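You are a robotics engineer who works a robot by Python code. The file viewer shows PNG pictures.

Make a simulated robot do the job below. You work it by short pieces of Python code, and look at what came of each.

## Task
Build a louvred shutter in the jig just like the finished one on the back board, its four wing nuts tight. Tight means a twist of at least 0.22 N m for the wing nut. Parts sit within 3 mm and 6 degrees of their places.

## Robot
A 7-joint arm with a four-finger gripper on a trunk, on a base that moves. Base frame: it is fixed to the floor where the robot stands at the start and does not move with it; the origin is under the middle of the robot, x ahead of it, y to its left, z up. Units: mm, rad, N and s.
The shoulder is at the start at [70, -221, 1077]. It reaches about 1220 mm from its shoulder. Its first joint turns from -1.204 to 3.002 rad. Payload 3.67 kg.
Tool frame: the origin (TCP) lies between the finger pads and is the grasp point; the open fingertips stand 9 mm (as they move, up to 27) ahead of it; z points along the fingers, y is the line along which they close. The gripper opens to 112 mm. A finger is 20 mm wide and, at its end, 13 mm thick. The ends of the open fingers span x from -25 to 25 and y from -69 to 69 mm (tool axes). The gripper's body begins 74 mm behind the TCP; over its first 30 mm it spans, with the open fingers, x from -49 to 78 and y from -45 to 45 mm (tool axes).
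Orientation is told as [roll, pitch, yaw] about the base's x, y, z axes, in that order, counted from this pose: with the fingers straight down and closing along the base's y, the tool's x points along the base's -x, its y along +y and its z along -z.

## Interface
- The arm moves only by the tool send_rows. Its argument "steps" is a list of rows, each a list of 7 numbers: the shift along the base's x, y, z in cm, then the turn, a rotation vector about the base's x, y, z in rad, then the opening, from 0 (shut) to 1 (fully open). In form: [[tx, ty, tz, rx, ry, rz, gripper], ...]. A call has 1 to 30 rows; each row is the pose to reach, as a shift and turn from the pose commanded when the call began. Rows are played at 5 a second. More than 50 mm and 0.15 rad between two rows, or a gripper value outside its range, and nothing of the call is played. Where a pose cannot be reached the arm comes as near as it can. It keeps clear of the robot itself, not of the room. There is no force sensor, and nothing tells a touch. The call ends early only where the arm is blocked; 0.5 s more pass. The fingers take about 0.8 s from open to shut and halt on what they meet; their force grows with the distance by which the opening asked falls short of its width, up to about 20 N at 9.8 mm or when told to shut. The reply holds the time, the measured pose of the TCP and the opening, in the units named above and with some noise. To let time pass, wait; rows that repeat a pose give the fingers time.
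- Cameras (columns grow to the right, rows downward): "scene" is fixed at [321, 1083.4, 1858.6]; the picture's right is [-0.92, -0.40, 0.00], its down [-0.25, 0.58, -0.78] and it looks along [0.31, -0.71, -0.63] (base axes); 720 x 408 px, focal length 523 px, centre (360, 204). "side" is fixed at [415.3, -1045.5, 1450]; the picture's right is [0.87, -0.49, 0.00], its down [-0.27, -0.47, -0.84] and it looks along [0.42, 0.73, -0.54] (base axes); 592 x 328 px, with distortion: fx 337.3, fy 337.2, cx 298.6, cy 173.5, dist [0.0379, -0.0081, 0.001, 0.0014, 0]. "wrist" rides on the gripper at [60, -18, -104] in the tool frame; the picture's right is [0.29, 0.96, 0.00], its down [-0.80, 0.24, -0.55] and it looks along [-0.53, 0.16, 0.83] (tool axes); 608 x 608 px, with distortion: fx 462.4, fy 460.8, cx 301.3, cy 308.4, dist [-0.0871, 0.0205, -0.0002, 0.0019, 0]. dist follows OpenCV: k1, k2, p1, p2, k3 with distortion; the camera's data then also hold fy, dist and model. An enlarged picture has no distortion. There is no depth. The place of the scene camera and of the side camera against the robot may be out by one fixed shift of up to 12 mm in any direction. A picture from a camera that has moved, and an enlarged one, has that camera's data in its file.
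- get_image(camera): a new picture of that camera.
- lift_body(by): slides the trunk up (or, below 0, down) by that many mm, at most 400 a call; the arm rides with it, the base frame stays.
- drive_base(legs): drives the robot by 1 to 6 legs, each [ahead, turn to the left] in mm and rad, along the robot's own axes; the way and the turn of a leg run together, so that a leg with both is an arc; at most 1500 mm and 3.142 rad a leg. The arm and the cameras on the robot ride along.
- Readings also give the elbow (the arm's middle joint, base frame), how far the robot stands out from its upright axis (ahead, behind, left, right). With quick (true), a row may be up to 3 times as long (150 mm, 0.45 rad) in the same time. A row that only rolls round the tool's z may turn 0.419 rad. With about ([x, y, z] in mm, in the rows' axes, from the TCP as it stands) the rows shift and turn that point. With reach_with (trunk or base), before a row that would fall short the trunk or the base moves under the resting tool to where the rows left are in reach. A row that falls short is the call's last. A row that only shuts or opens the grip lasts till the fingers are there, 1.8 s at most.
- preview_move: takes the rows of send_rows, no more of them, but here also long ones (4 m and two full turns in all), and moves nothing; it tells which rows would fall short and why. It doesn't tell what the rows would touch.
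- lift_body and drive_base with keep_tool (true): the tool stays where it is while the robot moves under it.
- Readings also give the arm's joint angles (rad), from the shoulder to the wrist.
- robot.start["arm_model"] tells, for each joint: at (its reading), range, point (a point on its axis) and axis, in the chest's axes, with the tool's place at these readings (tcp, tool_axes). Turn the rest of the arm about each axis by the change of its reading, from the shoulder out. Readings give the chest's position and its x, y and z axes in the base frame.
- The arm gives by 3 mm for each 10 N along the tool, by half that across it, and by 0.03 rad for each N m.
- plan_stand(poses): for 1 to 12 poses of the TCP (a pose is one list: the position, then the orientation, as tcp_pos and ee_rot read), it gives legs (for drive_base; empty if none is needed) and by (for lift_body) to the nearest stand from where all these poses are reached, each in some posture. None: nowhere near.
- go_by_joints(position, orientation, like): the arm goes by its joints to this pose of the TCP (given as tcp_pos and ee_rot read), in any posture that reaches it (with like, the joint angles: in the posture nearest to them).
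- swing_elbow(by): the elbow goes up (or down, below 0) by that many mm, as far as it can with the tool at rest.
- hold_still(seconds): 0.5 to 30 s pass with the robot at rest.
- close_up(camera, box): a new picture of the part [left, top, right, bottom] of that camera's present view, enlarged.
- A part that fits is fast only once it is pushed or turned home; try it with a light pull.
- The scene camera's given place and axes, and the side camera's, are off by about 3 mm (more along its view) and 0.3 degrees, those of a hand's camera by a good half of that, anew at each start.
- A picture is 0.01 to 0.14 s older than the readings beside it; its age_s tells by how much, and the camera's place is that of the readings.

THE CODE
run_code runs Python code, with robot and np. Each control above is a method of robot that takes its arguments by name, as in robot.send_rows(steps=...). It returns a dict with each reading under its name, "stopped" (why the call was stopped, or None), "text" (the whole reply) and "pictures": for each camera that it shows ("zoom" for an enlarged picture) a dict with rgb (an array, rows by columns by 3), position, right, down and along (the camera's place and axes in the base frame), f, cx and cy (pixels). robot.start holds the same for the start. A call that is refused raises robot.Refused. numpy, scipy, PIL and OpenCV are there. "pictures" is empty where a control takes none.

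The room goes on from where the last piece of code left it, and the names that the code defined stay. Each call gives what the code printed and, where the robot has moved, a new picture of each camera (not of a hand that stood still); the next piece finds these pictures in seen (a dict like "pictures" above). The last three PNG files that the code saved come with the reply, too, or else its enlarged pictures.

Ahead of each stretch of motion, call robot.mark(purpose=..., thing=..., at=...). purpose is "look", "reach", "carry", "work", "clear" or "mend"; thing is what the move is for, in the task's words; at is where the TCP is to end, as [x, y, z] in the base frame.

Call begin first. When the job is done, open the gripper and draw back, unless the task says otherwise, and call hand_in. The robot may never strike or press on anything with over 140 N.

Request:
begin()

```text
The code runs in /workdir/runs/start0.
time_s: 0.0
tcp_pos: [426.4, -597.7, 1184.6]
ee_rot: [0.0, -0.002, 0.001]
opening: 111.8
joint angles: [2.96, -0.059, -0.937, 1.974, 0.202, -1.115, -1.018]
elbow: [180.3, -219.6, 1585.5]
trunk travel left (down, up): [-525.0, 315.0]
robot x, y, heading: [0.3, -0.1, -0.0]
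stands out: [490.0, 280.0, 300.0, 675.0]
chest position: [-0.4, -0.9, 1077.4]
chest axes: [[1.0, 0.0, -0.0001], [0.0, 1.0, 0.0004], [0.0001, -0.0004, 1.0]]
at 0 s; pictures: scene, wrist, side
```

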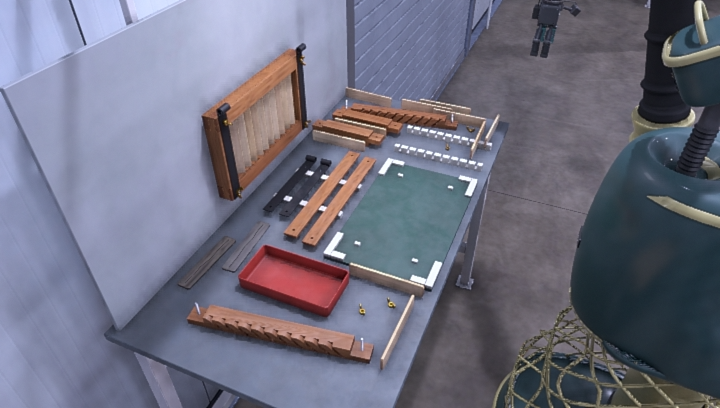

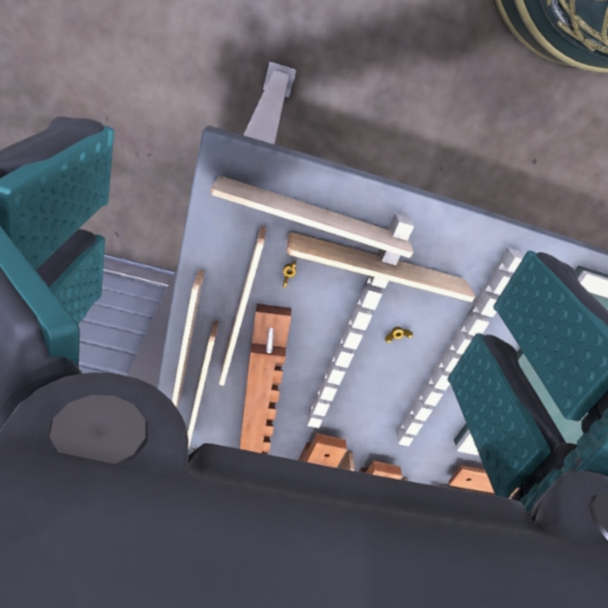

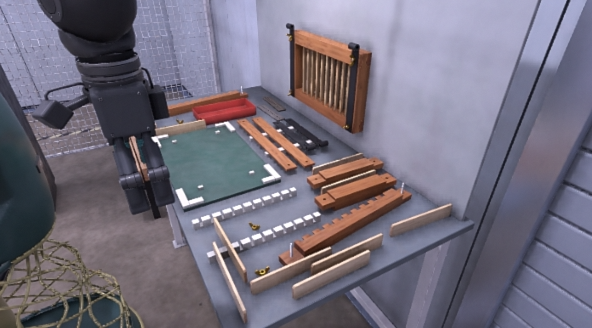

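```python
import json
from PIL import Image
print({k:(v if k not in('pictures',) else list(v.keys())) for k,v in robot.start.items()})
for c,p in robot.start['pictures'].items():
    print(c,{k:v for k,v in p.items() if k!='rgb'})
r=robot.close_up(camera='scene',box=[190,30,330,210])
Image.fromarray(r['pictures']['zoom']['rgb']).save('a.png')
print(r['pictures']['zoom']['rgb'].shape,{k:v for k,v in r['pictures']['zoom'].items() if k!='rgb'})
r=robot.close_up(camera='side',box=[270,15,390,145])
Image.fromarray(r['pictures']['zoom']['rgb']).save('b.png')
print(r['text'])
```

```text
{'stopped': None, 'text': 'time_s: 0.0\ntcp_pos: [426.4, -597.7, 1184.6]\nee_rot: [0.0, -0.002, 0.001]\nopening: 111.8\njoint angles: [2.96, -0.059, -0.937, 1.974, 0.202, -1.115, -1.018]\nelbow: [180.3, -219.6, 1585.5]\ntrunk travel left (down, up): [-525.0, 315.0]\nrobot x, y, heading: [0.3, -0.1, -0.0]\nstands out: [490.0, 280.0, 300.0, 675.0]\nchest position: [-0.4, -0.9, 1077.4]\nchest axes: [[1.0, 0.0, -0.0001], [0.0, 1.0, 0.0004], [0.0001, -0.0004, 1.0]]', 'time_s': 0.0, 'tcp_pos': [426.4, -597.7, 1184.6], 'ee_rot': [0.0, -0.002, 0.001], 'opening': 111.8, 'joint angles': [2.96, -0.059, -0.937, 1.974, 0.202, -1.115, -1.018], 'elbow': [180.3, -219.6, 1585.5], 'trunk travel left (down, up)': [-525.0, 315.0], 'robot x, y, heading': [0.3, -0.1, -0.0], 'stands out': [490.0, 280.0, 300.0, 675.0], 'chest position': [-0.4, -0.9, 1077.4], 'chest axes': [[1.0, 0.0, -0.0001], [0.0, 1.0, 0.0004], [0.0001, -0.0004, 1.0]], 'pictures': ['scene', 'wrist', 'side'], 'arm_model': {'at': [2.96008, -0.05882, -0.93811, 1.97344, 0.20298, -1.11439, -1.01735], 'range': [[-1.15192, 2.96706], [-0.40143, 2.56563], [-2.56563, 2.56563], [0.03491, 2.51327], [-2.86234, 2.86234], [-2.00713, 2.00713], [-3.00197, 3.00197]],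 'point': [[69.9, -135.7, 0.1], [69.9, -221.0, 0.2], [98.0, -211.8, 153.4], [185.2, -219.7, 508.6], [272.2, -346.6, 473.2], [426.4, -595.9, 329.7], [426.5, -596.0, 274.7]], 'axis': [[0.0, -1.0, 0.0004], [0.9836, -0.0001, -0.1805], [0.1802, 0.0591, 0.9819], [0.7869, 0.5902, -0.1799], [0.4724, -0.7639, -0.4397], [-0.8508, -0.5255, -0.0011], [0.0015, -0.0003, -1.0]], 'slides': [False, False, False, False, False, False, False], 'tcp': [426.8, -596.0, 108.2], 'tool_axes': [[-1.0, 0.0001, -0.0015], [0.0001, 1.0, -0.0003], [0.0015, -0.0003, -1.0]]}}
scene {'position': array([ 321. , 1083.4, 1858.6]), 'right': array([-0.9176, -0.3974,  0.    ]), 'down': array([-0.2512,  0.5799, -0.775 ]), 'along': array([ 0.308 , -0.7111, -0.632 ]), 'f': 523.4, 'cx': 360.0, 'cy': 204.0, 'age_s': 0.037}
wrist {'position': array([ 367.1, -615.5, 1287.3]), 'right': array([-2.877e-01,  9.577e-01,  1.000e-04]), 'down': array([0.7964, 0.2391, 0.5555]), 'along': array([ 0.532 ,  0.16  , -0.8315]), 'f': 462.4, 'cx': 301.3, 'cy': 308.4, 'fy': 460.8, 'dist': array([-0.0871,  0.0205, -0.0002,  0.0019,  0.    ]), 'model': 'radial', 'age_s': 0.035}
side {'position': array([  415.3, -1045.5,  1450. ]), 'right': array([ 0.8692, -0.4944,  0.    ]), 'down': array([-0.2673, -0.47  , -0.8412]), 'along': array([ 0.4159,  0.7312, -0.5407]), 'f': 337.3, 'cx': 298.6, 'cy': 173.5, 'fy': 337.2, 'dist': array([ 0.0379, -0.0081,  0.001 ,  0.0014,  0.    ]), 'model': 'radial', 'age_s': 0.033}
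(408, 720, 3) {'position': array([ 321. , 1083.4, 1858.6]), 'right': array([-0.9176, -0.3974,  0.    ]), 'down': array([-0.2512,  0.5799, -0.775 ]), 'along': array([ 0.308 , -0.7111, -0.632 ]), 'f': 1186.4, 'cx': 586.7, 'cy': 394.4, 'age_s': 0.037}
2.54 times; it has an f, cx and cy of its own
at 0 s; pictures: a.png, b.png
```

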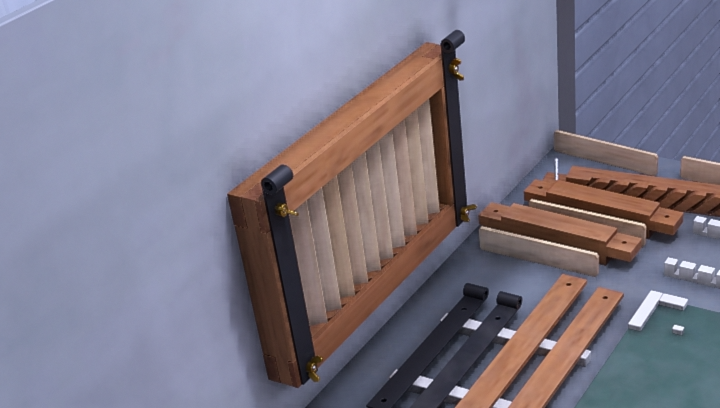

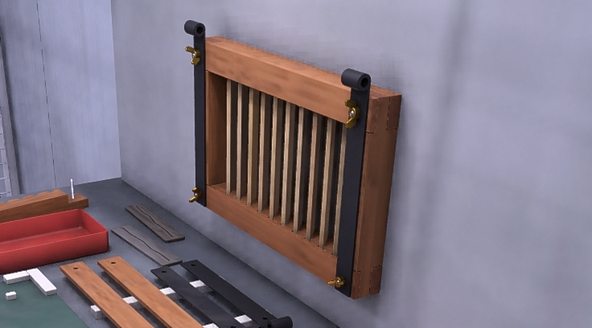

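```python
def zoom(cam,box,name):
    r=robot.close_up(camera=cam,box=box)
    p=r['pictures']['zoom']
    Image.fromarray(p['rgb']).save(name)
    return p
Z={}
Z['s1']=zoom('scene',[300,75,520,200],'a.png')
Z['s2']=zoom('scene',[240,135,500,300],'b.png')
Z['s3']=zoom('scene',[170,235,440,388],'c.png')
```

```text
at 0 s; pictures: a.png, b.png, c.png
```

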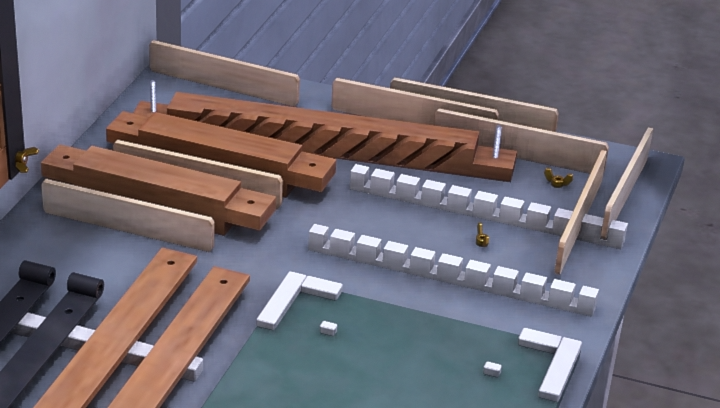

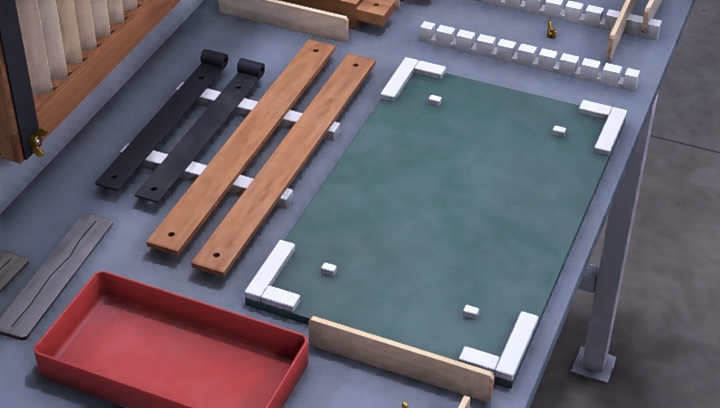

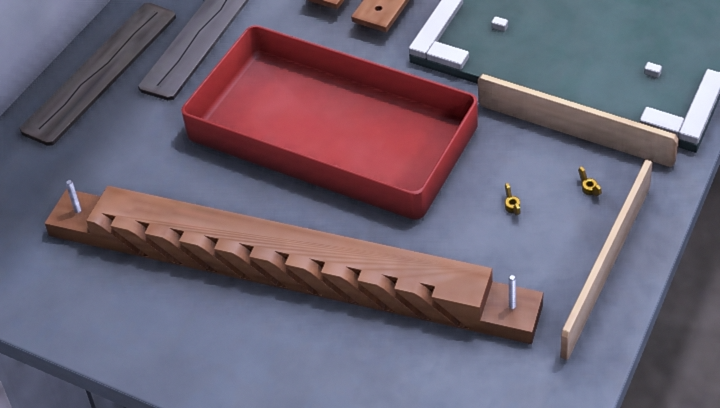

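```python
Z['d1']=zoom('side',[180,170,460,328],'a.png')
Z['d2']=zoom('side',[140,85,340,215],'b.png')
Z['d3']=zoom('side',[270,140,430,270],'c.png')
```

```text
at 0 s; pictures: a.png, b.png, c.png
```

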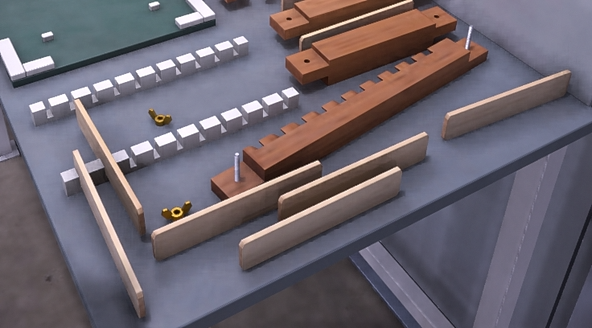

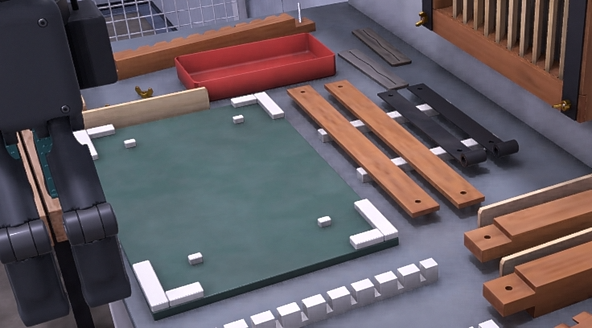

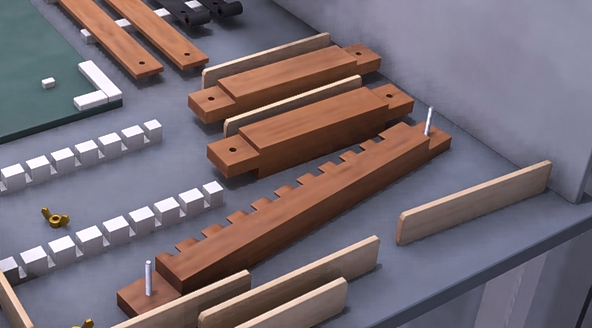

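```python
Z['m1']=zoom('scene',[195,95,315,205],'a.png')
Z['m2']=zoom('side',[325,35,385,140],'b.png')
Z['m3']=zoom('side',[280,18,340,110],'c.png')
```

```text
at 0 s; pictures: a.png, b.png, c.png
```

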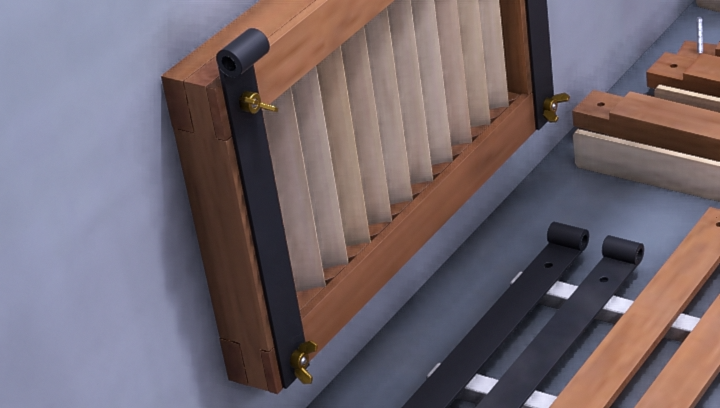

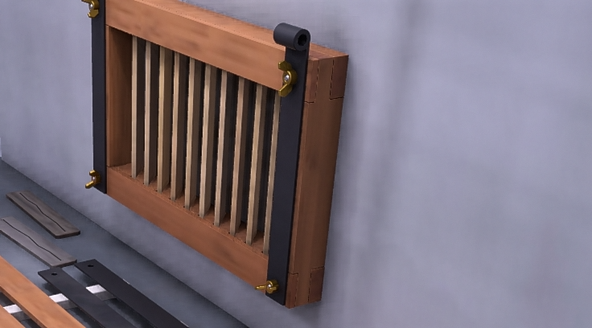

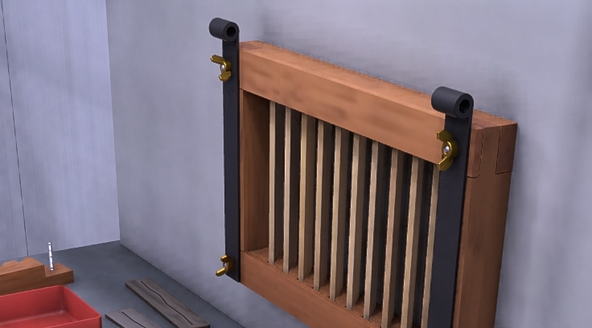

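```python
Z['m4']=zoom('scene',[180,290,300,358],'a.png')
Z['m5']=zoom('scene',[280,305,400,373],'b.png')
Z['m6']=zoom('scene',[240,35,330,140],'c.png')
```

```text
at 0 s; pictures: a.png, b.png, c.png
```

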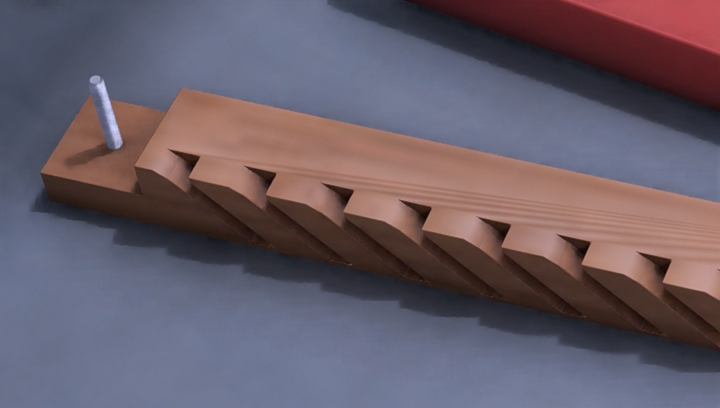

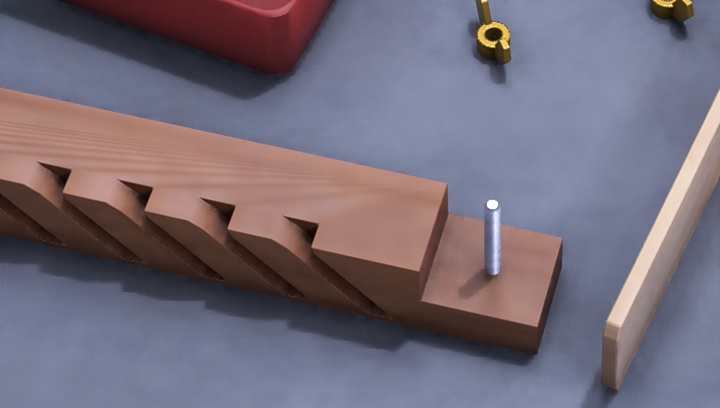

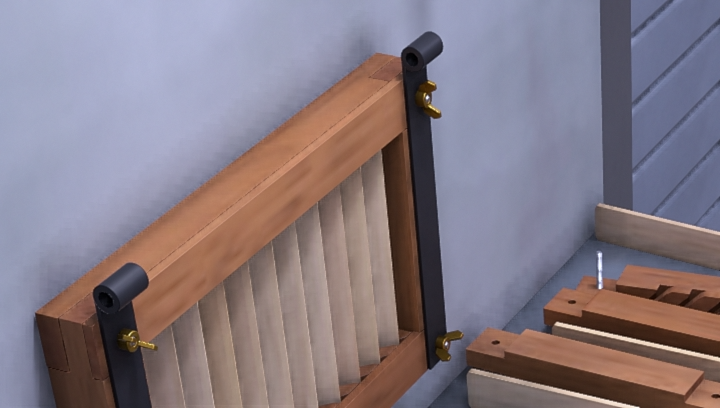

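```python
import cv2
from scipy.spatial.transform import Rotation as Rot
from scipy.optimize import least_squares
from PIL import ImageDraw
np.set_printoptions(precision=2,suppress=True,linewidth=160)
def camR(p):
    R=np.array([p['right'],p['down'],p['along']],float)
    U,_,V=np.linalg.svd(R); return U@V
def K_(p): return np.array([[p['f'],0,p['cx']],[0,p.get('fy',p['f']),p['cy']],[0,0,1.]])
def D_(p): return np.array(p.get('dist',np.zeros(5)),float)
def ray(p,u,v):
    n=cv2.undistortPoints(np.array([[[u,v]]],float),K_(p),D_(p))[0,0]
    d=camR(p).T@np.array([n[0],n[1],1.]); return np.array(p['position'],float),d/np.linalg.norm(d)
def proj(p,X):
    X=np.atleast_2d(np.array(X,float)); Xc=(X-p['position'])@camR(p).T
    uv,_=cv2.projectPoints(Xc,np.zeros(3),np.zeros(3),K_(p),D_(p)); return uv[:,0]
def onz(p,u,v,z):
    o,d=ray(p,u,v); return o+d*(z-o[2])/d[2]
def tri(*obs):
    A=np.zeros((3,3));b=np.zeros(3);rs=[ray(*o) for o in obs]
    for o,d in rs:
        M=np.eye(3)-np.outer(d,d);A+=M;b+=M@o
    X=np.linalg.solve(A,b)
    return X,[round(float(np.linalg.norm(np.cross(X-o,d))),1) for o,d in rs]
Z['w1']=zoom('wrist',[170,160,330,320],'a.png')
Z['w2']=zoom('wrist',[160,290,360,490],'b.png')
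Z['w3']=zoom('wrist',[330,200,530,400],'c.png')
print(tri((Z['s1'],499,127),(Z['d1'],237,154)))
print(tri((Z['s1'],153,82),(Z['d1'],472,27)))
print(tri((Z['s1'],328,325),(Z['d2'],324,220)))
print(tri((Z['s1'],492,366),(Z['d2'],195,256)))
print(tri((Z['s2'],329,267),(Z['d2'],238,118)))
print(tri((Z['s2'],471,310),(Z['d2'],130,142)))
w0=robot.start['pictures']['wrist']
print(tri((Z['s1'],499,127),(Z['d1'],237,154),(w0,271,330)))
```

```text
(array([ 671.57, -568.64,  922.25]), [4.0, 4.0])
(array([1062.43, -511.09,  919.7 ]), [5.9, 5.9])
(array([ 732.7 , -196.79,  883.43]), [5.0, 5.0])
(array([ 570.23, -197.44,  884.03]), [3.6, 3.6])
(array([732.85, 141.14, 880.87]), [4.2, 4.2])
(array([570.22, 140.37, 880.45]), [3.2, 3.2])
(array([ 664.04, -566.18,  914.93]), [14.5, 6.0, 20.3])
at 0 s; pictures: a.png, b.png, c.png
```

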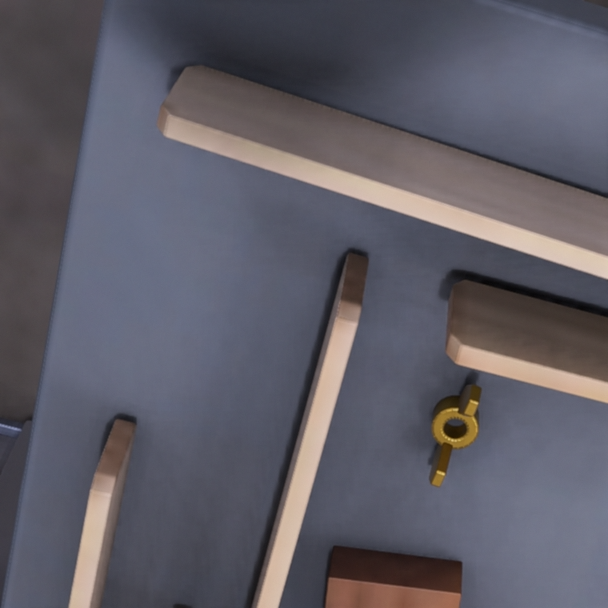

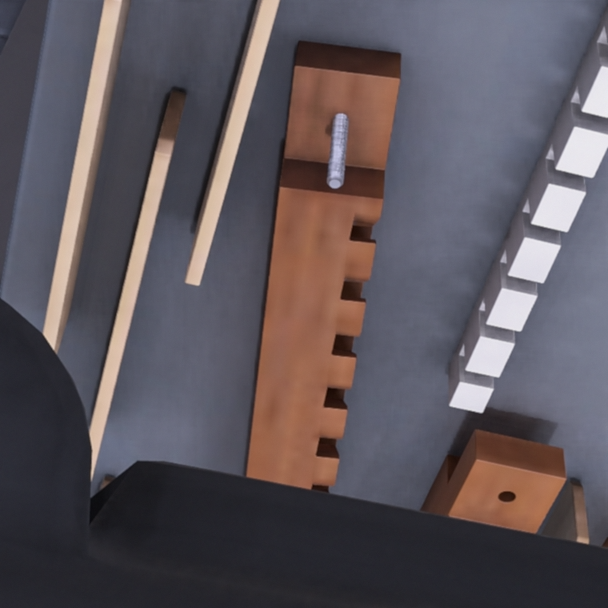

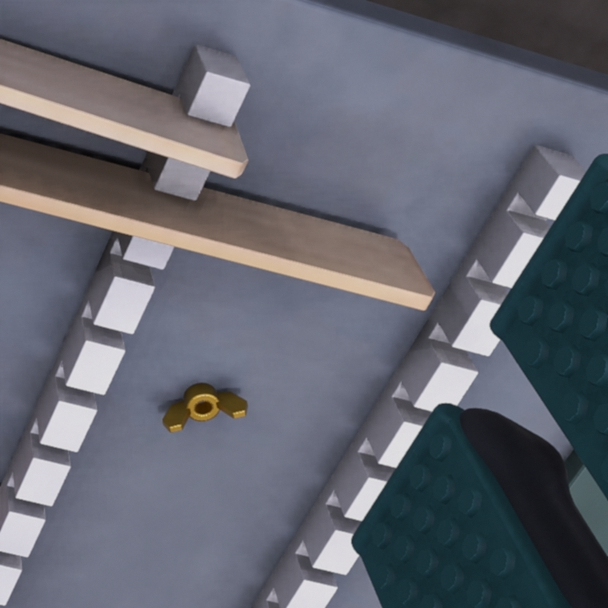

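```python
import time
def cz(cam,box):
    return robot.close_up(camera=cam,box=[int(b) for b in box])['pictures']['zoom']
SZ={'scene':(720,408),'side':(592,328),'wrist':(608,608)}
def mosaic(cam,box,S=6):
    # one big pinhole picture out of enlarged tiles
    W,H=SZ[cam]; tw,th=W/S,H/S
    tiles=[]
    xs=np.arange(box[0],box[2],tw*0.88); ys=np.arange(box[1],box[3],th*0.88)
    for y in ys:
        for x in xs:
            x0=min(x,W-tw-1);y0=min(y,H-th-1)
            tiles.append(cz(cam,[x0,y0,x0+tw,y0+th]))
    t0=tiles[0]; f=t0['f']
    x0=min(-t['cx']*f/t['f'] for t in tiles); y0=min(-t['cy']*f/t['f'] for t in tiles)
    x1=max((W-t['cx'])*f/t['f'] for t in tiles); y1=max((H-t['cy'])*f/t['f'] for t in tiles)
    P={k:t0[k] for k in('position','right','down','along')}
    P.update(f=f,cx=-x0,cy=-y0)
    out=np.zeros((int(y1-y0),int(x1-x0),3),np.uint8)
    for t in tiles:
        Hm=K_(P)@camR(P)@camR(t).T@np.linalg.inv(K_(t))
        w=cv2.warpPerspective(t['rgb'],Hm,out.shape[1::-1],flags=cv2.INTER_CUBIC)
        m=cv2.warpPerspective(np.ones(t['rgb'].shape[:2],np.uint8),Hm,out.shape[1::-1],flags=cv2.INTER_NEAREST)
        m=cv2.erode(m,np.ones((7,7),np.uint8))>0
        out[m]=w[m]
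    P['rgb']=out
    return P
t=time.time()
MS=mosaic('scene',[170,30,510,385]); print(time.time()-t,MS['rgb'].shape,MS['f'])
MD=mosaic('side',[130,15,480,327]); print(time.time()-t,MD['rgb'].shape,MD['f'])
MW=mosaic('wrist',[150,110,608,500],S=3); print(time.time()-t,MW['rgb'].shape,MW['f'])
Image.fromarray(MS['rgb']).save('a.png');Image.fromarray(MD['rgb']).save('b.png');Image.fromarray(MW['rgb']).save('c.png')
```

```text
23.43650484085083 (2202, 2616, 3) 3140.6
57.73496675491333 (1895, 2688, 3) 2059.1
70.9658579826355 (1551, 1426, 3) 1351.4
at 0 s; pictures: c.png
```

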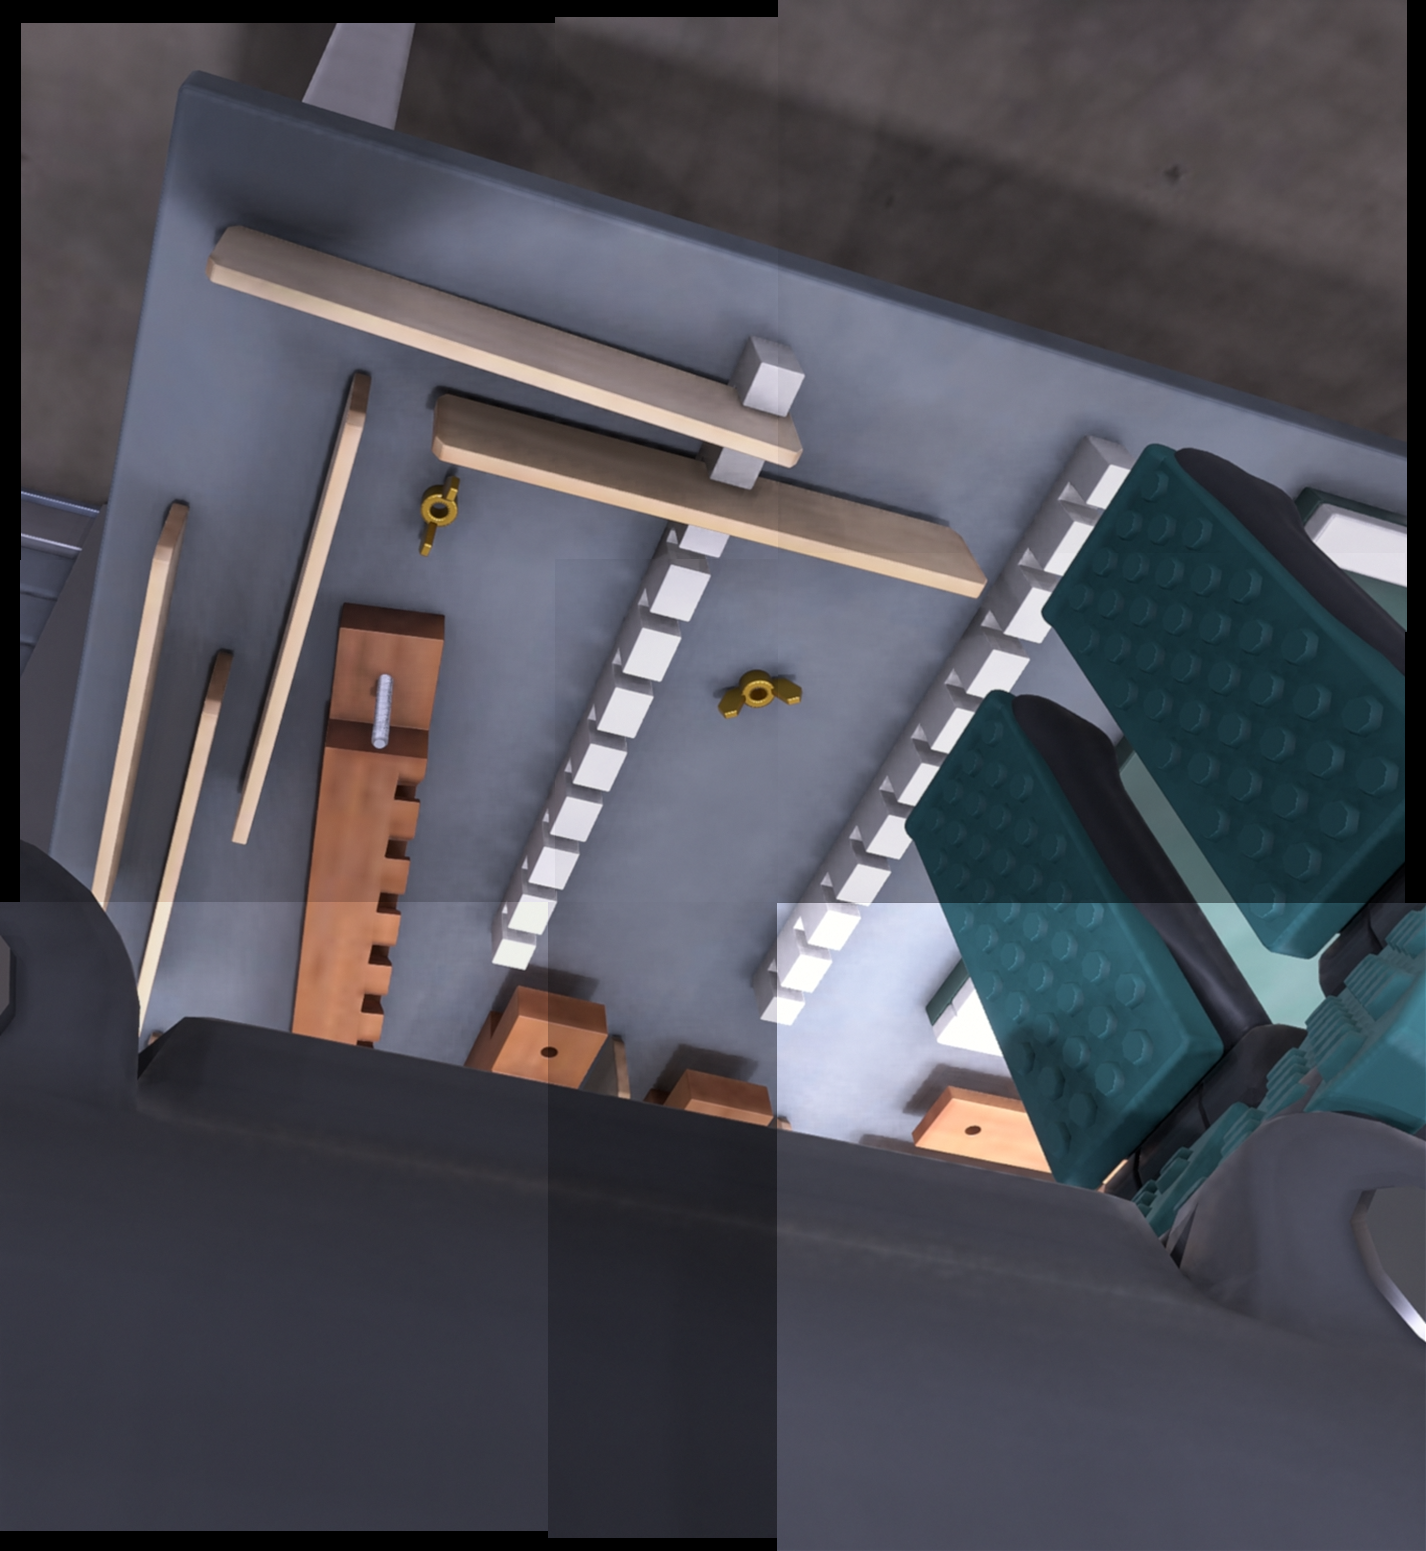

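```python
def crop(p,c,half=40,S=4,step=20,marks=None,label=''):
    u0,v0=int(round(c[0]))-half,int(round(c[1]))-half
    M=np.array([[S,0,-u0*S],[0,S,-v0*S]],float)
    im=cv2.warpAffine(p['rgb'],M,(2*half*S,2*half*S),flags=cv2.INTER_CUBIC)
    im=Image.fromarray(im);d=ImageDraw.Draw(im)
    if marks is not None:
        for m in np.atleast_2d(marks):
            x,y=(m[0]-u0)*S,(m[1]-v0)*S
            d.line([x-4,y,x+4,y],fill=(0,255,0));d.line([x,y-4,x,y+4],fill=(0,255,0))
    d.text((3,3),label,fill=(255,255,0))
    return np.array(im),(u0,v0,S)
class Sheet:
    # montage of crops; click(x,y) gives (picture,u,v)
    def __init__(s,items,ncol,half=30,S=4,name='a.png',mark=False):
        s.n=2*half*S; s.cells={}; rows=(len(items)+ncol-1)//ncol
        out=np.zeros((rows*s.n,ncol*s.n,3),np.uint8)
        for i,it in enumerate(items):
            if it is None: continue
            p,X,l=it
            c=proj(p,X)[0] if len(X)==3 else X
            im,t=crop(p,c,half,S,label=l,marks=c if mark else None)
            r,cc=divmod(i,ncol); out[r*s.n:(r+1)*s.n,cc*s.n:(cc+1)*s.n]=im; s.cells[(r,cc)]=(p,t)
        out[::s.n]=255;out[:,::s.n]=255
        Image.fromarray(out).save(name)
    def __call__(s,x,y):
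        r,c=int(y//s.n),int(x//s.n);p,(u0,v0,S)=s.cells[(r,c)]
        return (p,u0+(x-c*s.n)/S,v0+(y-r*s.n)/S)
pts={'studB1':tri((Z['s1'],499,127),(Z['d1'],237,154))[0],
'studB2':tri((Z['s1'],153,82),(Z['d1'],472,27))[0],
'r1n':tri((Z['s1'],312,165),(Z['d3'],234,150))[0],
'r1f':tri((Z['s1'],130,124),(Z['d3'],389,96))[0],
'r2n':tri((Z['s1'],250,202),(Z['d3'],213,100))[0],
'r2f':tri((Z['s1'],66,157),(Z['d3'],359,53))[0],
'c1m':tri((Z['s1'],225,281),(Z['d2'],419,201))[0],
'c2m':tri((Z['s1'],171,263),(Z['d2'],463,193))[0],
'c1p':tri((Z['s2'],216,255),(Z['d2'],304,93))[0],
'c2p':tri((Z['s2'],171,234),(Z['d2'],339,88))[0],
'n1':tri((Z['s1'],558,179),(Z['d1'],177,211))[0],
'n2':tri((Z['s1'],482,239),(Z['d1'],160,118))[0],
'studA2':tri((Z['s3'],70,182),(Z['d2'],299,3))[0],
'h1m':tri((Z['s1'],69,311),(Z['d2'],460,143))[0],
'h1p':tri((Z['s2'],153,189),(Z['d2'],389,96))[0],
'h2p':tri((Z['s2'],114,177),(Z['d2'],420,91))[0]}
for k,v in pts.items(): print(k,v)
ks=list(pts)
ShS=Sheet([(MS,pts[k],k) for k in ks],4,half=30,S=4,name='a.png')
ShD=Sheet([(MD,pts[k],k) for k in ks],4,half=30,S=4,name='b.png')
```

```text
studB1 [ 671.57 -568.64  922.25]
studB2 [1062.43 -511.09  919.7 ]
r1n [ 843.2  -445.61  899.58]
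r1f [1061.53 -446.22  899.2 ]
r2n [ 876.97 -350.58  898.09]
r2f [1095.02 -352.51  899.7 ]
c1m [ 852.22 -221.    887.42]
c2m [ 913.88 -228.84  886.38]
c1p [854.23 175.23 882.61]
c2p [913.71 166.73 883.32]
n1 [ 599.47 -568.22  874.61]
n2 [ 643.29 -422.63  871.43]
studA2 [979.45 507.67 915.37]
h1m [ 974.2  -113.27  888.81]
h1p [973.31 103.63 880.58]
h2p [1028.4   100.67  878.44]
at 0 s; pictures: a.png, b.png
```

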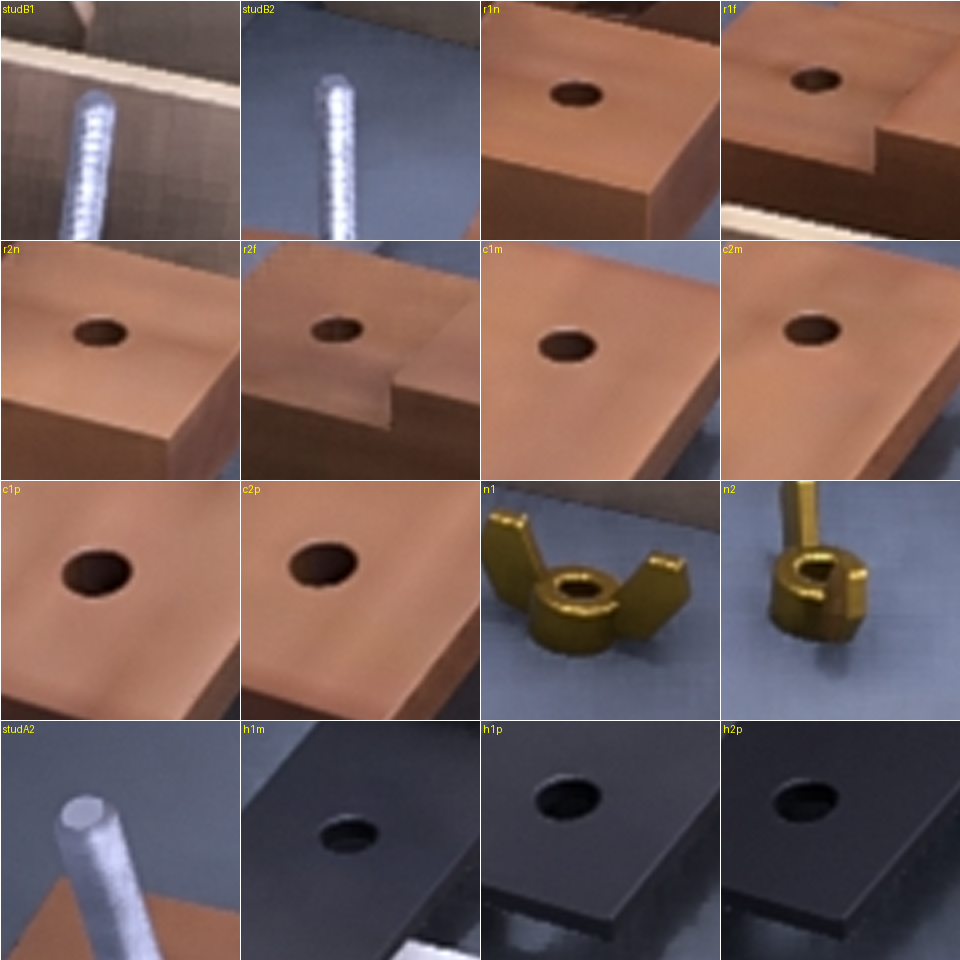

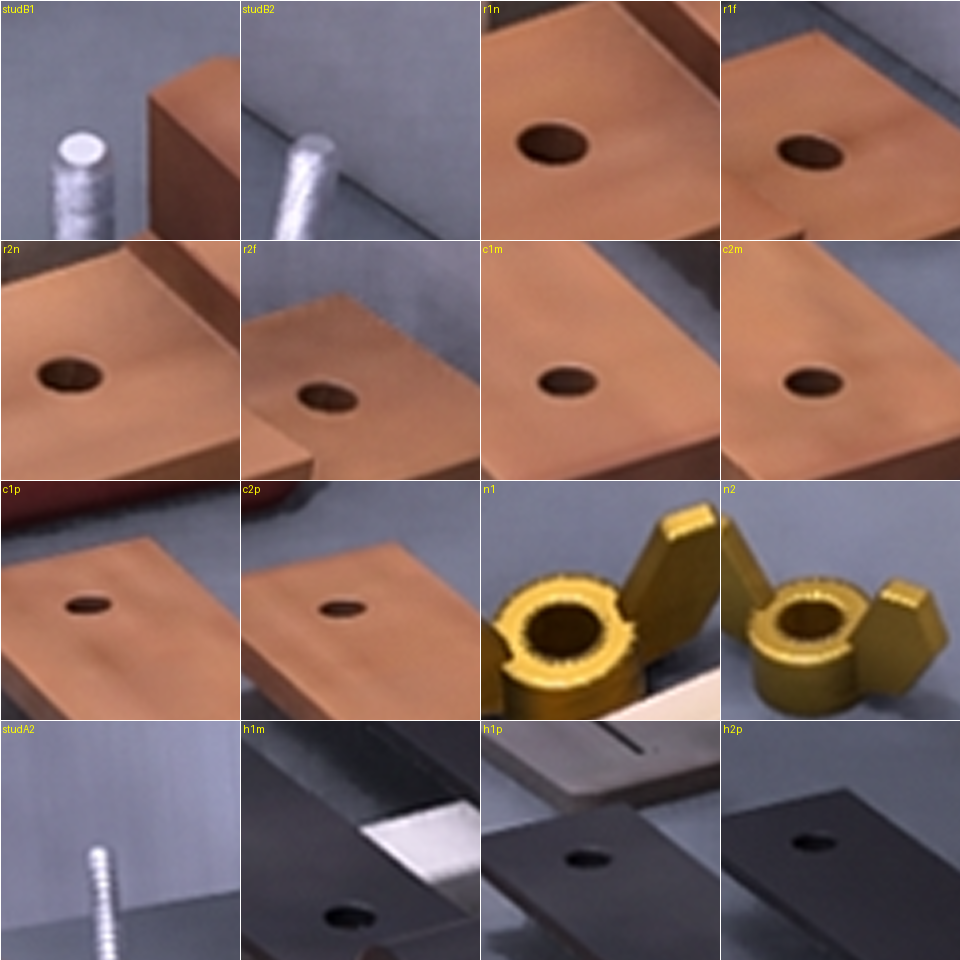

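```python
cS=[(96,97),(335,80),(576,93),(816,79),(100,332),(337,329),(567,346),(812,330),(97,573),(323,564),(577,587),(818,568),(84,812),(349,835),(568,799),(806,801)]
cD=[(83,148),(315,143),(553,144),(811,152),(71,375),(328,397),(568,382),(814,382),(88,605),(343,608),(565,630),(810,618),(98,850),(350,917),(588,858),(814,842)]
for P,n in((MS,'scene'),(MD,'side'),(MW,'wrist')): P['cam']=n
OBS={k:[ShS(*cS[i]),ShD(*cD[i])] for i,k in enumerate(ks)}
ShW=Sheet([(MW,(380,741),'stud'),(MW,(549,1052),'r1n'),(MW,(973,1130),'c1m'),(MW,(439,510),'n1'),(MW,(759,692),'n2')],5,half=25,S=4,name='a.png')
```

```text
at 0 s; pictures: a.png
```

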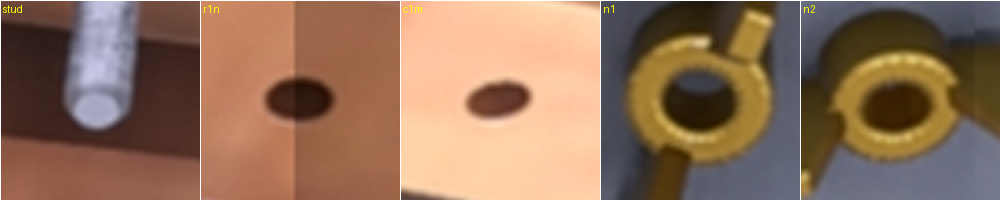

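```python
for k,c in zip(['studB1','r1n','c1m','n1','n2'],[(96,108),(299,98),(498,99),(699,99),(897,107)]): OBS[k].append(ShW(*c))
CAL={'scene':np.zeros(6),'side':np.zeros(6),'wrist':np.zeros(6)}
def cal(p,C=None):
    C=(C or CAL)[p['cam']]; R=camR(p)   # corrections in the camera's own axes
    q=dict(p); q['position']=np.array(p['position'],float)+R.T@C[:3]
    R2=Rot.from_rotvec(C[3:]).as_matrix().T@R
    q['right'],q['down'],q['along']=R2
    return q
EQ=[['studB1','studB2','studA2'],['r1n','r1f','r2n','r2f'],['c1m','c2m','c1p','c2p'],['n1','n2'],['h1m','h1p','h2p']]
def BA():
    names=list(OBS); X0=np.array([tri(*OBS[k])[0] for k in names])
    def unp(x): return {'scene':x[:6],'side':x[6:12],'wrist':x[12:18]},x[18:].reshape(-1,3)
    def res(x):
        C,X=unp(x); r=[]
        for k,P in zip(names,X):
            for p,u,v in OBS[k]: r+=list((proj(cal(p,C),P)[0]-[u,v])/0.6)
        for g in EQ:
            z=np.array([X[names.index(k),2] for k in g]); r+=list((z-z.mean())/0.2)
        for c,st,sr in(('scene',7,.005),('side',7,.005),('wrist',1.5,.003)):
            r+=list(C[c][:3]/st)+list(C[c][3:]/sr)
        return np.array(r)
    s=least_squares(res,np.r_[np.zeros(18),X0.ravel()],x_scale=np.r_[[1,1,1,1e-3,1e-3,1e-3]*3,np.ones(X0.size)])
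    C,X=unp(s.x); print('cost',s.cost,len(s.fun))
    for c in C: print(c,C[c][:3],np.degrees(C[c][3:]))
    return C,dict(zip(names,X))
CAL,PT=BA()
for k,v in PT.items(): print(k,v)
for a,b in(('studB1','studB2'),('r1n','r1f'),('r2n','r2f'),('c1m','c1p'),('c2m','c2p'),('h1m','h1p')): print(a,b,np.linalg.norm(PT[a]-PT[b]))
```

```text
cost 4.590562850795397 108
scene [-2.1   6.93  1.81] [-0.42 -0.07  0.11]
side [1.38 5.52 8.17] [0.09 0.07 0.05]
wrist [-0.22  0.19 -0.73] [-0.1   0.   -0.04]
studB1 [ 675.48 -558.98  905.3 ]
studB2 [1067.12 -502.69  905.29]
r1n [ 846.61 -435.57  883.93]
r1f [1066.74 -439.2   883.92]
r2n [ 879.83 -339.56  883.94]
r2f [1099.74 -344.73  883.92]
c1m [ 856.44 -209.58  872.04]
c2m [ 918.46 -219.57  872.02]
c1p [856.66 186.53 872.07]
c2p [918.79 176.47 872.06]
n1 [ 602.73 -558.26  856.34]
n2 [ 646.68 -412.89  856.39]
studA2 [983.64 517.65 905.26]
h1m [ 978.53 -108.61  868.1 ]
h1p [978.62 111.58 868.12]
h2p [1032.59  111.45  868.12]
studB1 studB2 395.66049319953066
r1n r1f 220.15894828464496
r2n r2f 219.96754276933532
c1m c1p 396.1080920960706
c2m c2p 396.04045338229093
h1m h1p 220.19274986538966
at 0 s; pictures: none, as the robot has not moved
```

```python
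def ortho(p,box,z,S=1.0,step=50,grid=True,marks=None):
    # top view: up is +x, left is +y
    q=cal(p) if 'cam' in p else p
    x0,x1,y0,y1=box; W=int((y1-y0)*S);H=int((x1-x0)*S)
    jj,ii=np.meshgrid(np.arange(W),np.arange(H))
    X=np.stack([x1-ii/S,y1-jj/S,np.full(ii.shape,float(z))],-1).reshape(-1,3)
    uv=proj_fast(q,X).reshape(H,W,2).astype(np.float32)
    im=Image.fromarray(cv2.remap(p['rgb'],uv[...,0],uv[...,1],cv2.INTER_CUBIC));d=ImageDraw.Draw(im)
    if grid:
        for x in np.arange(np.ceil(x0/step)*step,x1,step):
            d.line([0,(x1-x)*S,8,(x1-x)*S],fill=(255,255,0));d.text((10,(x1-x)*S-5),'%d'%x,fill=(255,255,0))
        for y in np.arange(np.ceil(y0/step)*step,y1,step):
            d.line([(y1-y)*S,0,(y1-y)*S,8],fill=(255,255,0));d.text(((y1-y)*S-10,10),'%d'%y,fill=(255,255,0))
    if marks is not None:
        for m in marks:
            x,y=(y1-m[1])*S,(x1-m[0])*S
            d.line([x-4,y,x+4,y],fill=(0,255,0));d.line([x,y-4,x,y+4],fill=(0,255,0))
    return np.array(im)
def proj_fast(p,X):
    Xc=(np.atleast_2d(X)-p['position'])@camR(p).T
    a,b=Xc[:,0]/Xc[:,2],Xc[:,1]/Xc[:,2]; k1,k2,p1,p2,k3=D_(p); r2=a*a+b*b
    g=1+k1*r2+k2*r2**2+k3*r2**3
    a2=a*g+2*p1*a*b+p2*(r2+2*a*a); b2=b*g+p1*(r2+2*b*b)+2*p2*a*b
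    return np.stack([p['f']*a2+p['cx'],p.get('fy',p['f'])*b2+p['cy']],-1)
proj=lambda p,X: proj_fast(p,np.array(X,float))
def save(a,n): Image.fromarray(a).save(n)
save(ortho(MS,(450,1200,-750,650),884,S=0.9),'a.png')
save(ortho(MD,(450,1200,-750,650),884,S=0.9),'b.png')
```

```text
at 0 s; pictures: a.png, b.png
```

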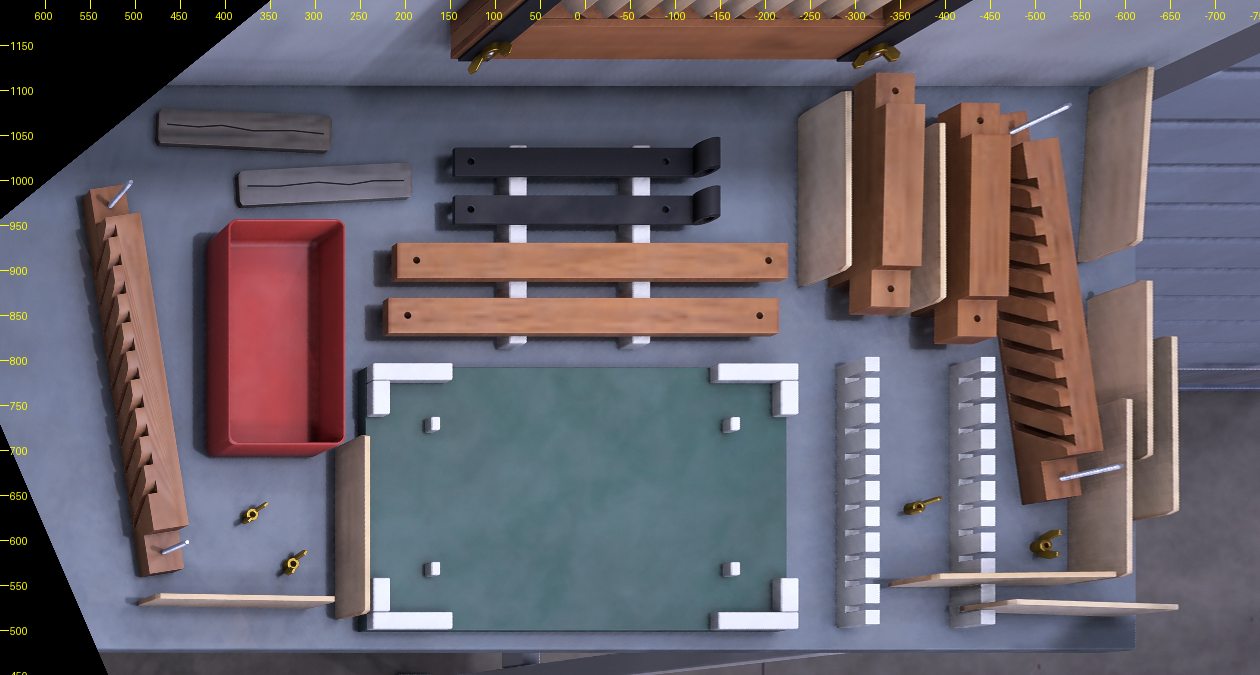

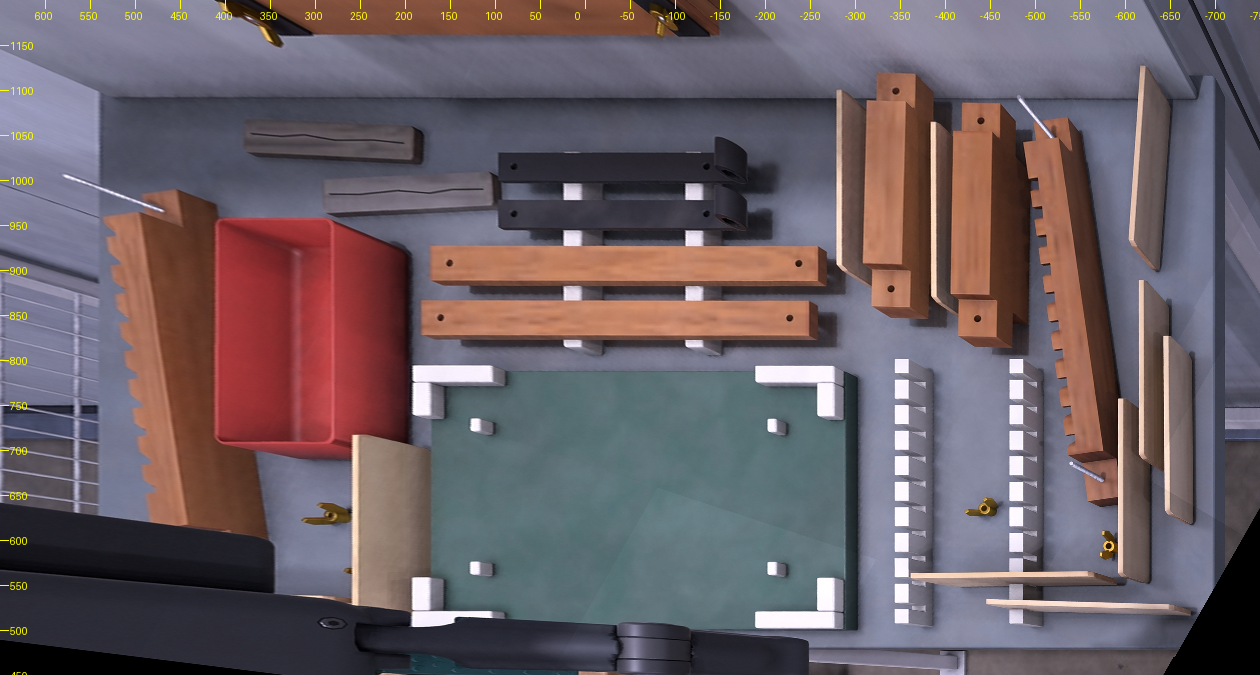

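```python
items=[]
for X,l in (((660,-562,860),'stB end'),((700,-555,875),'stB sh'),((835,-436,875),'rail end'),((870,-436,875),'rail sh')):
    items.append((cal(MS),X,l))
for X,l in (((660,-562,860),'stB end'),((700,-555,875),'stB sh'),((835,-436,875),'rail end'),((870,-436,875),'rail sh')):
    items.append((cal(MD),X,l))
Sh=Sheet(items,4,half=80,S=2,name='a.png')
```

```text
at 0 s; pictures: a.png
```

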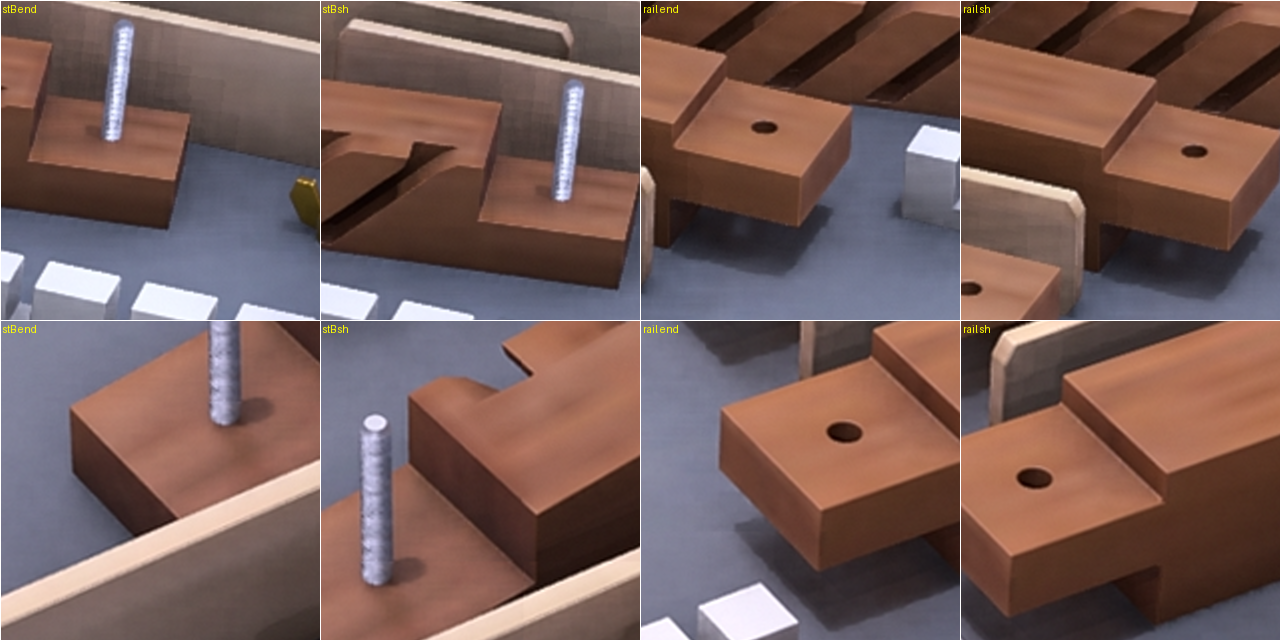

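```python
for l,a,b in (('st lap top corner',(176,180),(71,407)),('st bottom corner',(167,229),(73,471)),('stud foot',(112,137),(226,419)),
 ('st top corner +y',(486,167),(409,396)),('st top corner -y',(501,103),(539,516)),('st lap inner +y',(480,221),(410,464)),
 ('rail tenon top +y',(802,177),(722,410)),('rail tenon top -y',(851,107),(821,512)),('rail tenon bot +y',(800,226),(720,467)),
 ('rail top +y',(1104,149),(1064,378)),('rail top -y',(1155,77),(1167,474)),('rail step +y',(1103,172),(1062,403))):
    print(l,*tri(Sh(*a),Sh(*b)))
```

```text
st lap top corner [ 650.75 -542.87  866.01] [0.4, 0.4]
st bottom corner [ 651.07 -542.57  848.8 ] [0.1, 0.1]
stud foot [ 674.96 -559.67  865.77] [0.2, 0.2]
st top corner +y [ 694.18 -537.03  884.12] [0.3, 0.3]
st top corner -y [ 700.42 -575.75  883.72] [0.0, 0.0]
st lap inner +y [ 694.21 -536.72  865.77] [0.6, 0.6]
rail tenon top +y [ 827.19 -414.56  883.46] [0.2, 0.2]
rail tenon top -y [ 826.81 -456.68  883.53] [0.3, 0.3]
rail tenon bot +y [ 827.11 -414.35  867.03] [0.4, 0.4]
rail top +y [ 867.65 -415.1   891.09] [0.2, 0.2]
rail top -y [ 867.23 -457.43  891.98] [0.4, 0.4]
rail step +y [ 867.66 -414.67  883.64] [0.4, 0.4]
at 0 s; pictures: none, as the robot has not moved
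```

```python
def plane(p,O,U,V,urange,vrange,S=3,step=10,lines=None):
    q=cal(p) if 'cam' in p else p
    O,U,V=map(lambda a:np.array(a,float),(O,U,V))
    W=int((urange[1]-urange[0])*S);H=int((vrange[1]-vrange[0])*S)
    jj,ii=np.meshgrid(np.arange(W),np.arange(H))
    X=O+(urange[0]+jj.reshape(-1,1)/S)*U+(vrange[1]-ii.reshape(-1,1)/S)*V
    uv=proj_fast(q,X).reshape(H,W,2).astype(np.float32)
    im=Image.fromarray(cv2.remap(p['rgb'],uv[...,0],uv[...,1],cv2.INTER_CUBIC));d=ImageDraw.Draw(im)
    for u in np.arange(np.ceil(urange[0]/step)*step,urange[1],step):
        x=(u-urange[0])*S; d.line([x,0,x,6],fill=(255,255,0)); d.text((x-8,7),'%d'%u,fill=(255,255,0))
    for v in np.arange(np.ceil(vrange[0]/step)*step,vrange[1],step):
        y=(vrange[1]-v)*S; d.line([0,y,6,y],fill=(255,255,0)); d.text((8,y-5),'%d'%v,fill=(255,255,0))
    for l in lines or []:
        d.line([((a-urange[0])*S,(vrange[1]-b)*S) for a,b in l],fill=(0,255,0))
    return np.array(im)
def gam(a,g=0.6): return (255*(a/255.)**g).astype(np.uint8)
Sh=Sheet([(cal(MS),(592,460,905),'A1')],1,half=40,S=4,name='c.png')
B1,B2=PT['studB1'],PT['studB2']; uB=(B2-B1)/np.linalg.norm(B2-B1); nB=np.cross([0,0,1],uB); cB=(B1+B2)/2; cB[2]=848
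a=plane(MS,cB+20*nB,uB,[0,0,1],(-230,230),(-8,60),S=3)
cB2=cB.copy();cB2[2]=884
b=plane(MD,cB2,uB,nB,(-230,230),(-30,30),S=3)
save(np.vstack([gam(a),gam(b)]),'a.png')
print(cB,np.degrees(np.arctan2(uB[1],uB[0])))
```

```text
[ 871.3  -530.84  848.  ] 8.17901791935219
at 0 s; pictures: c.png, a.png
```

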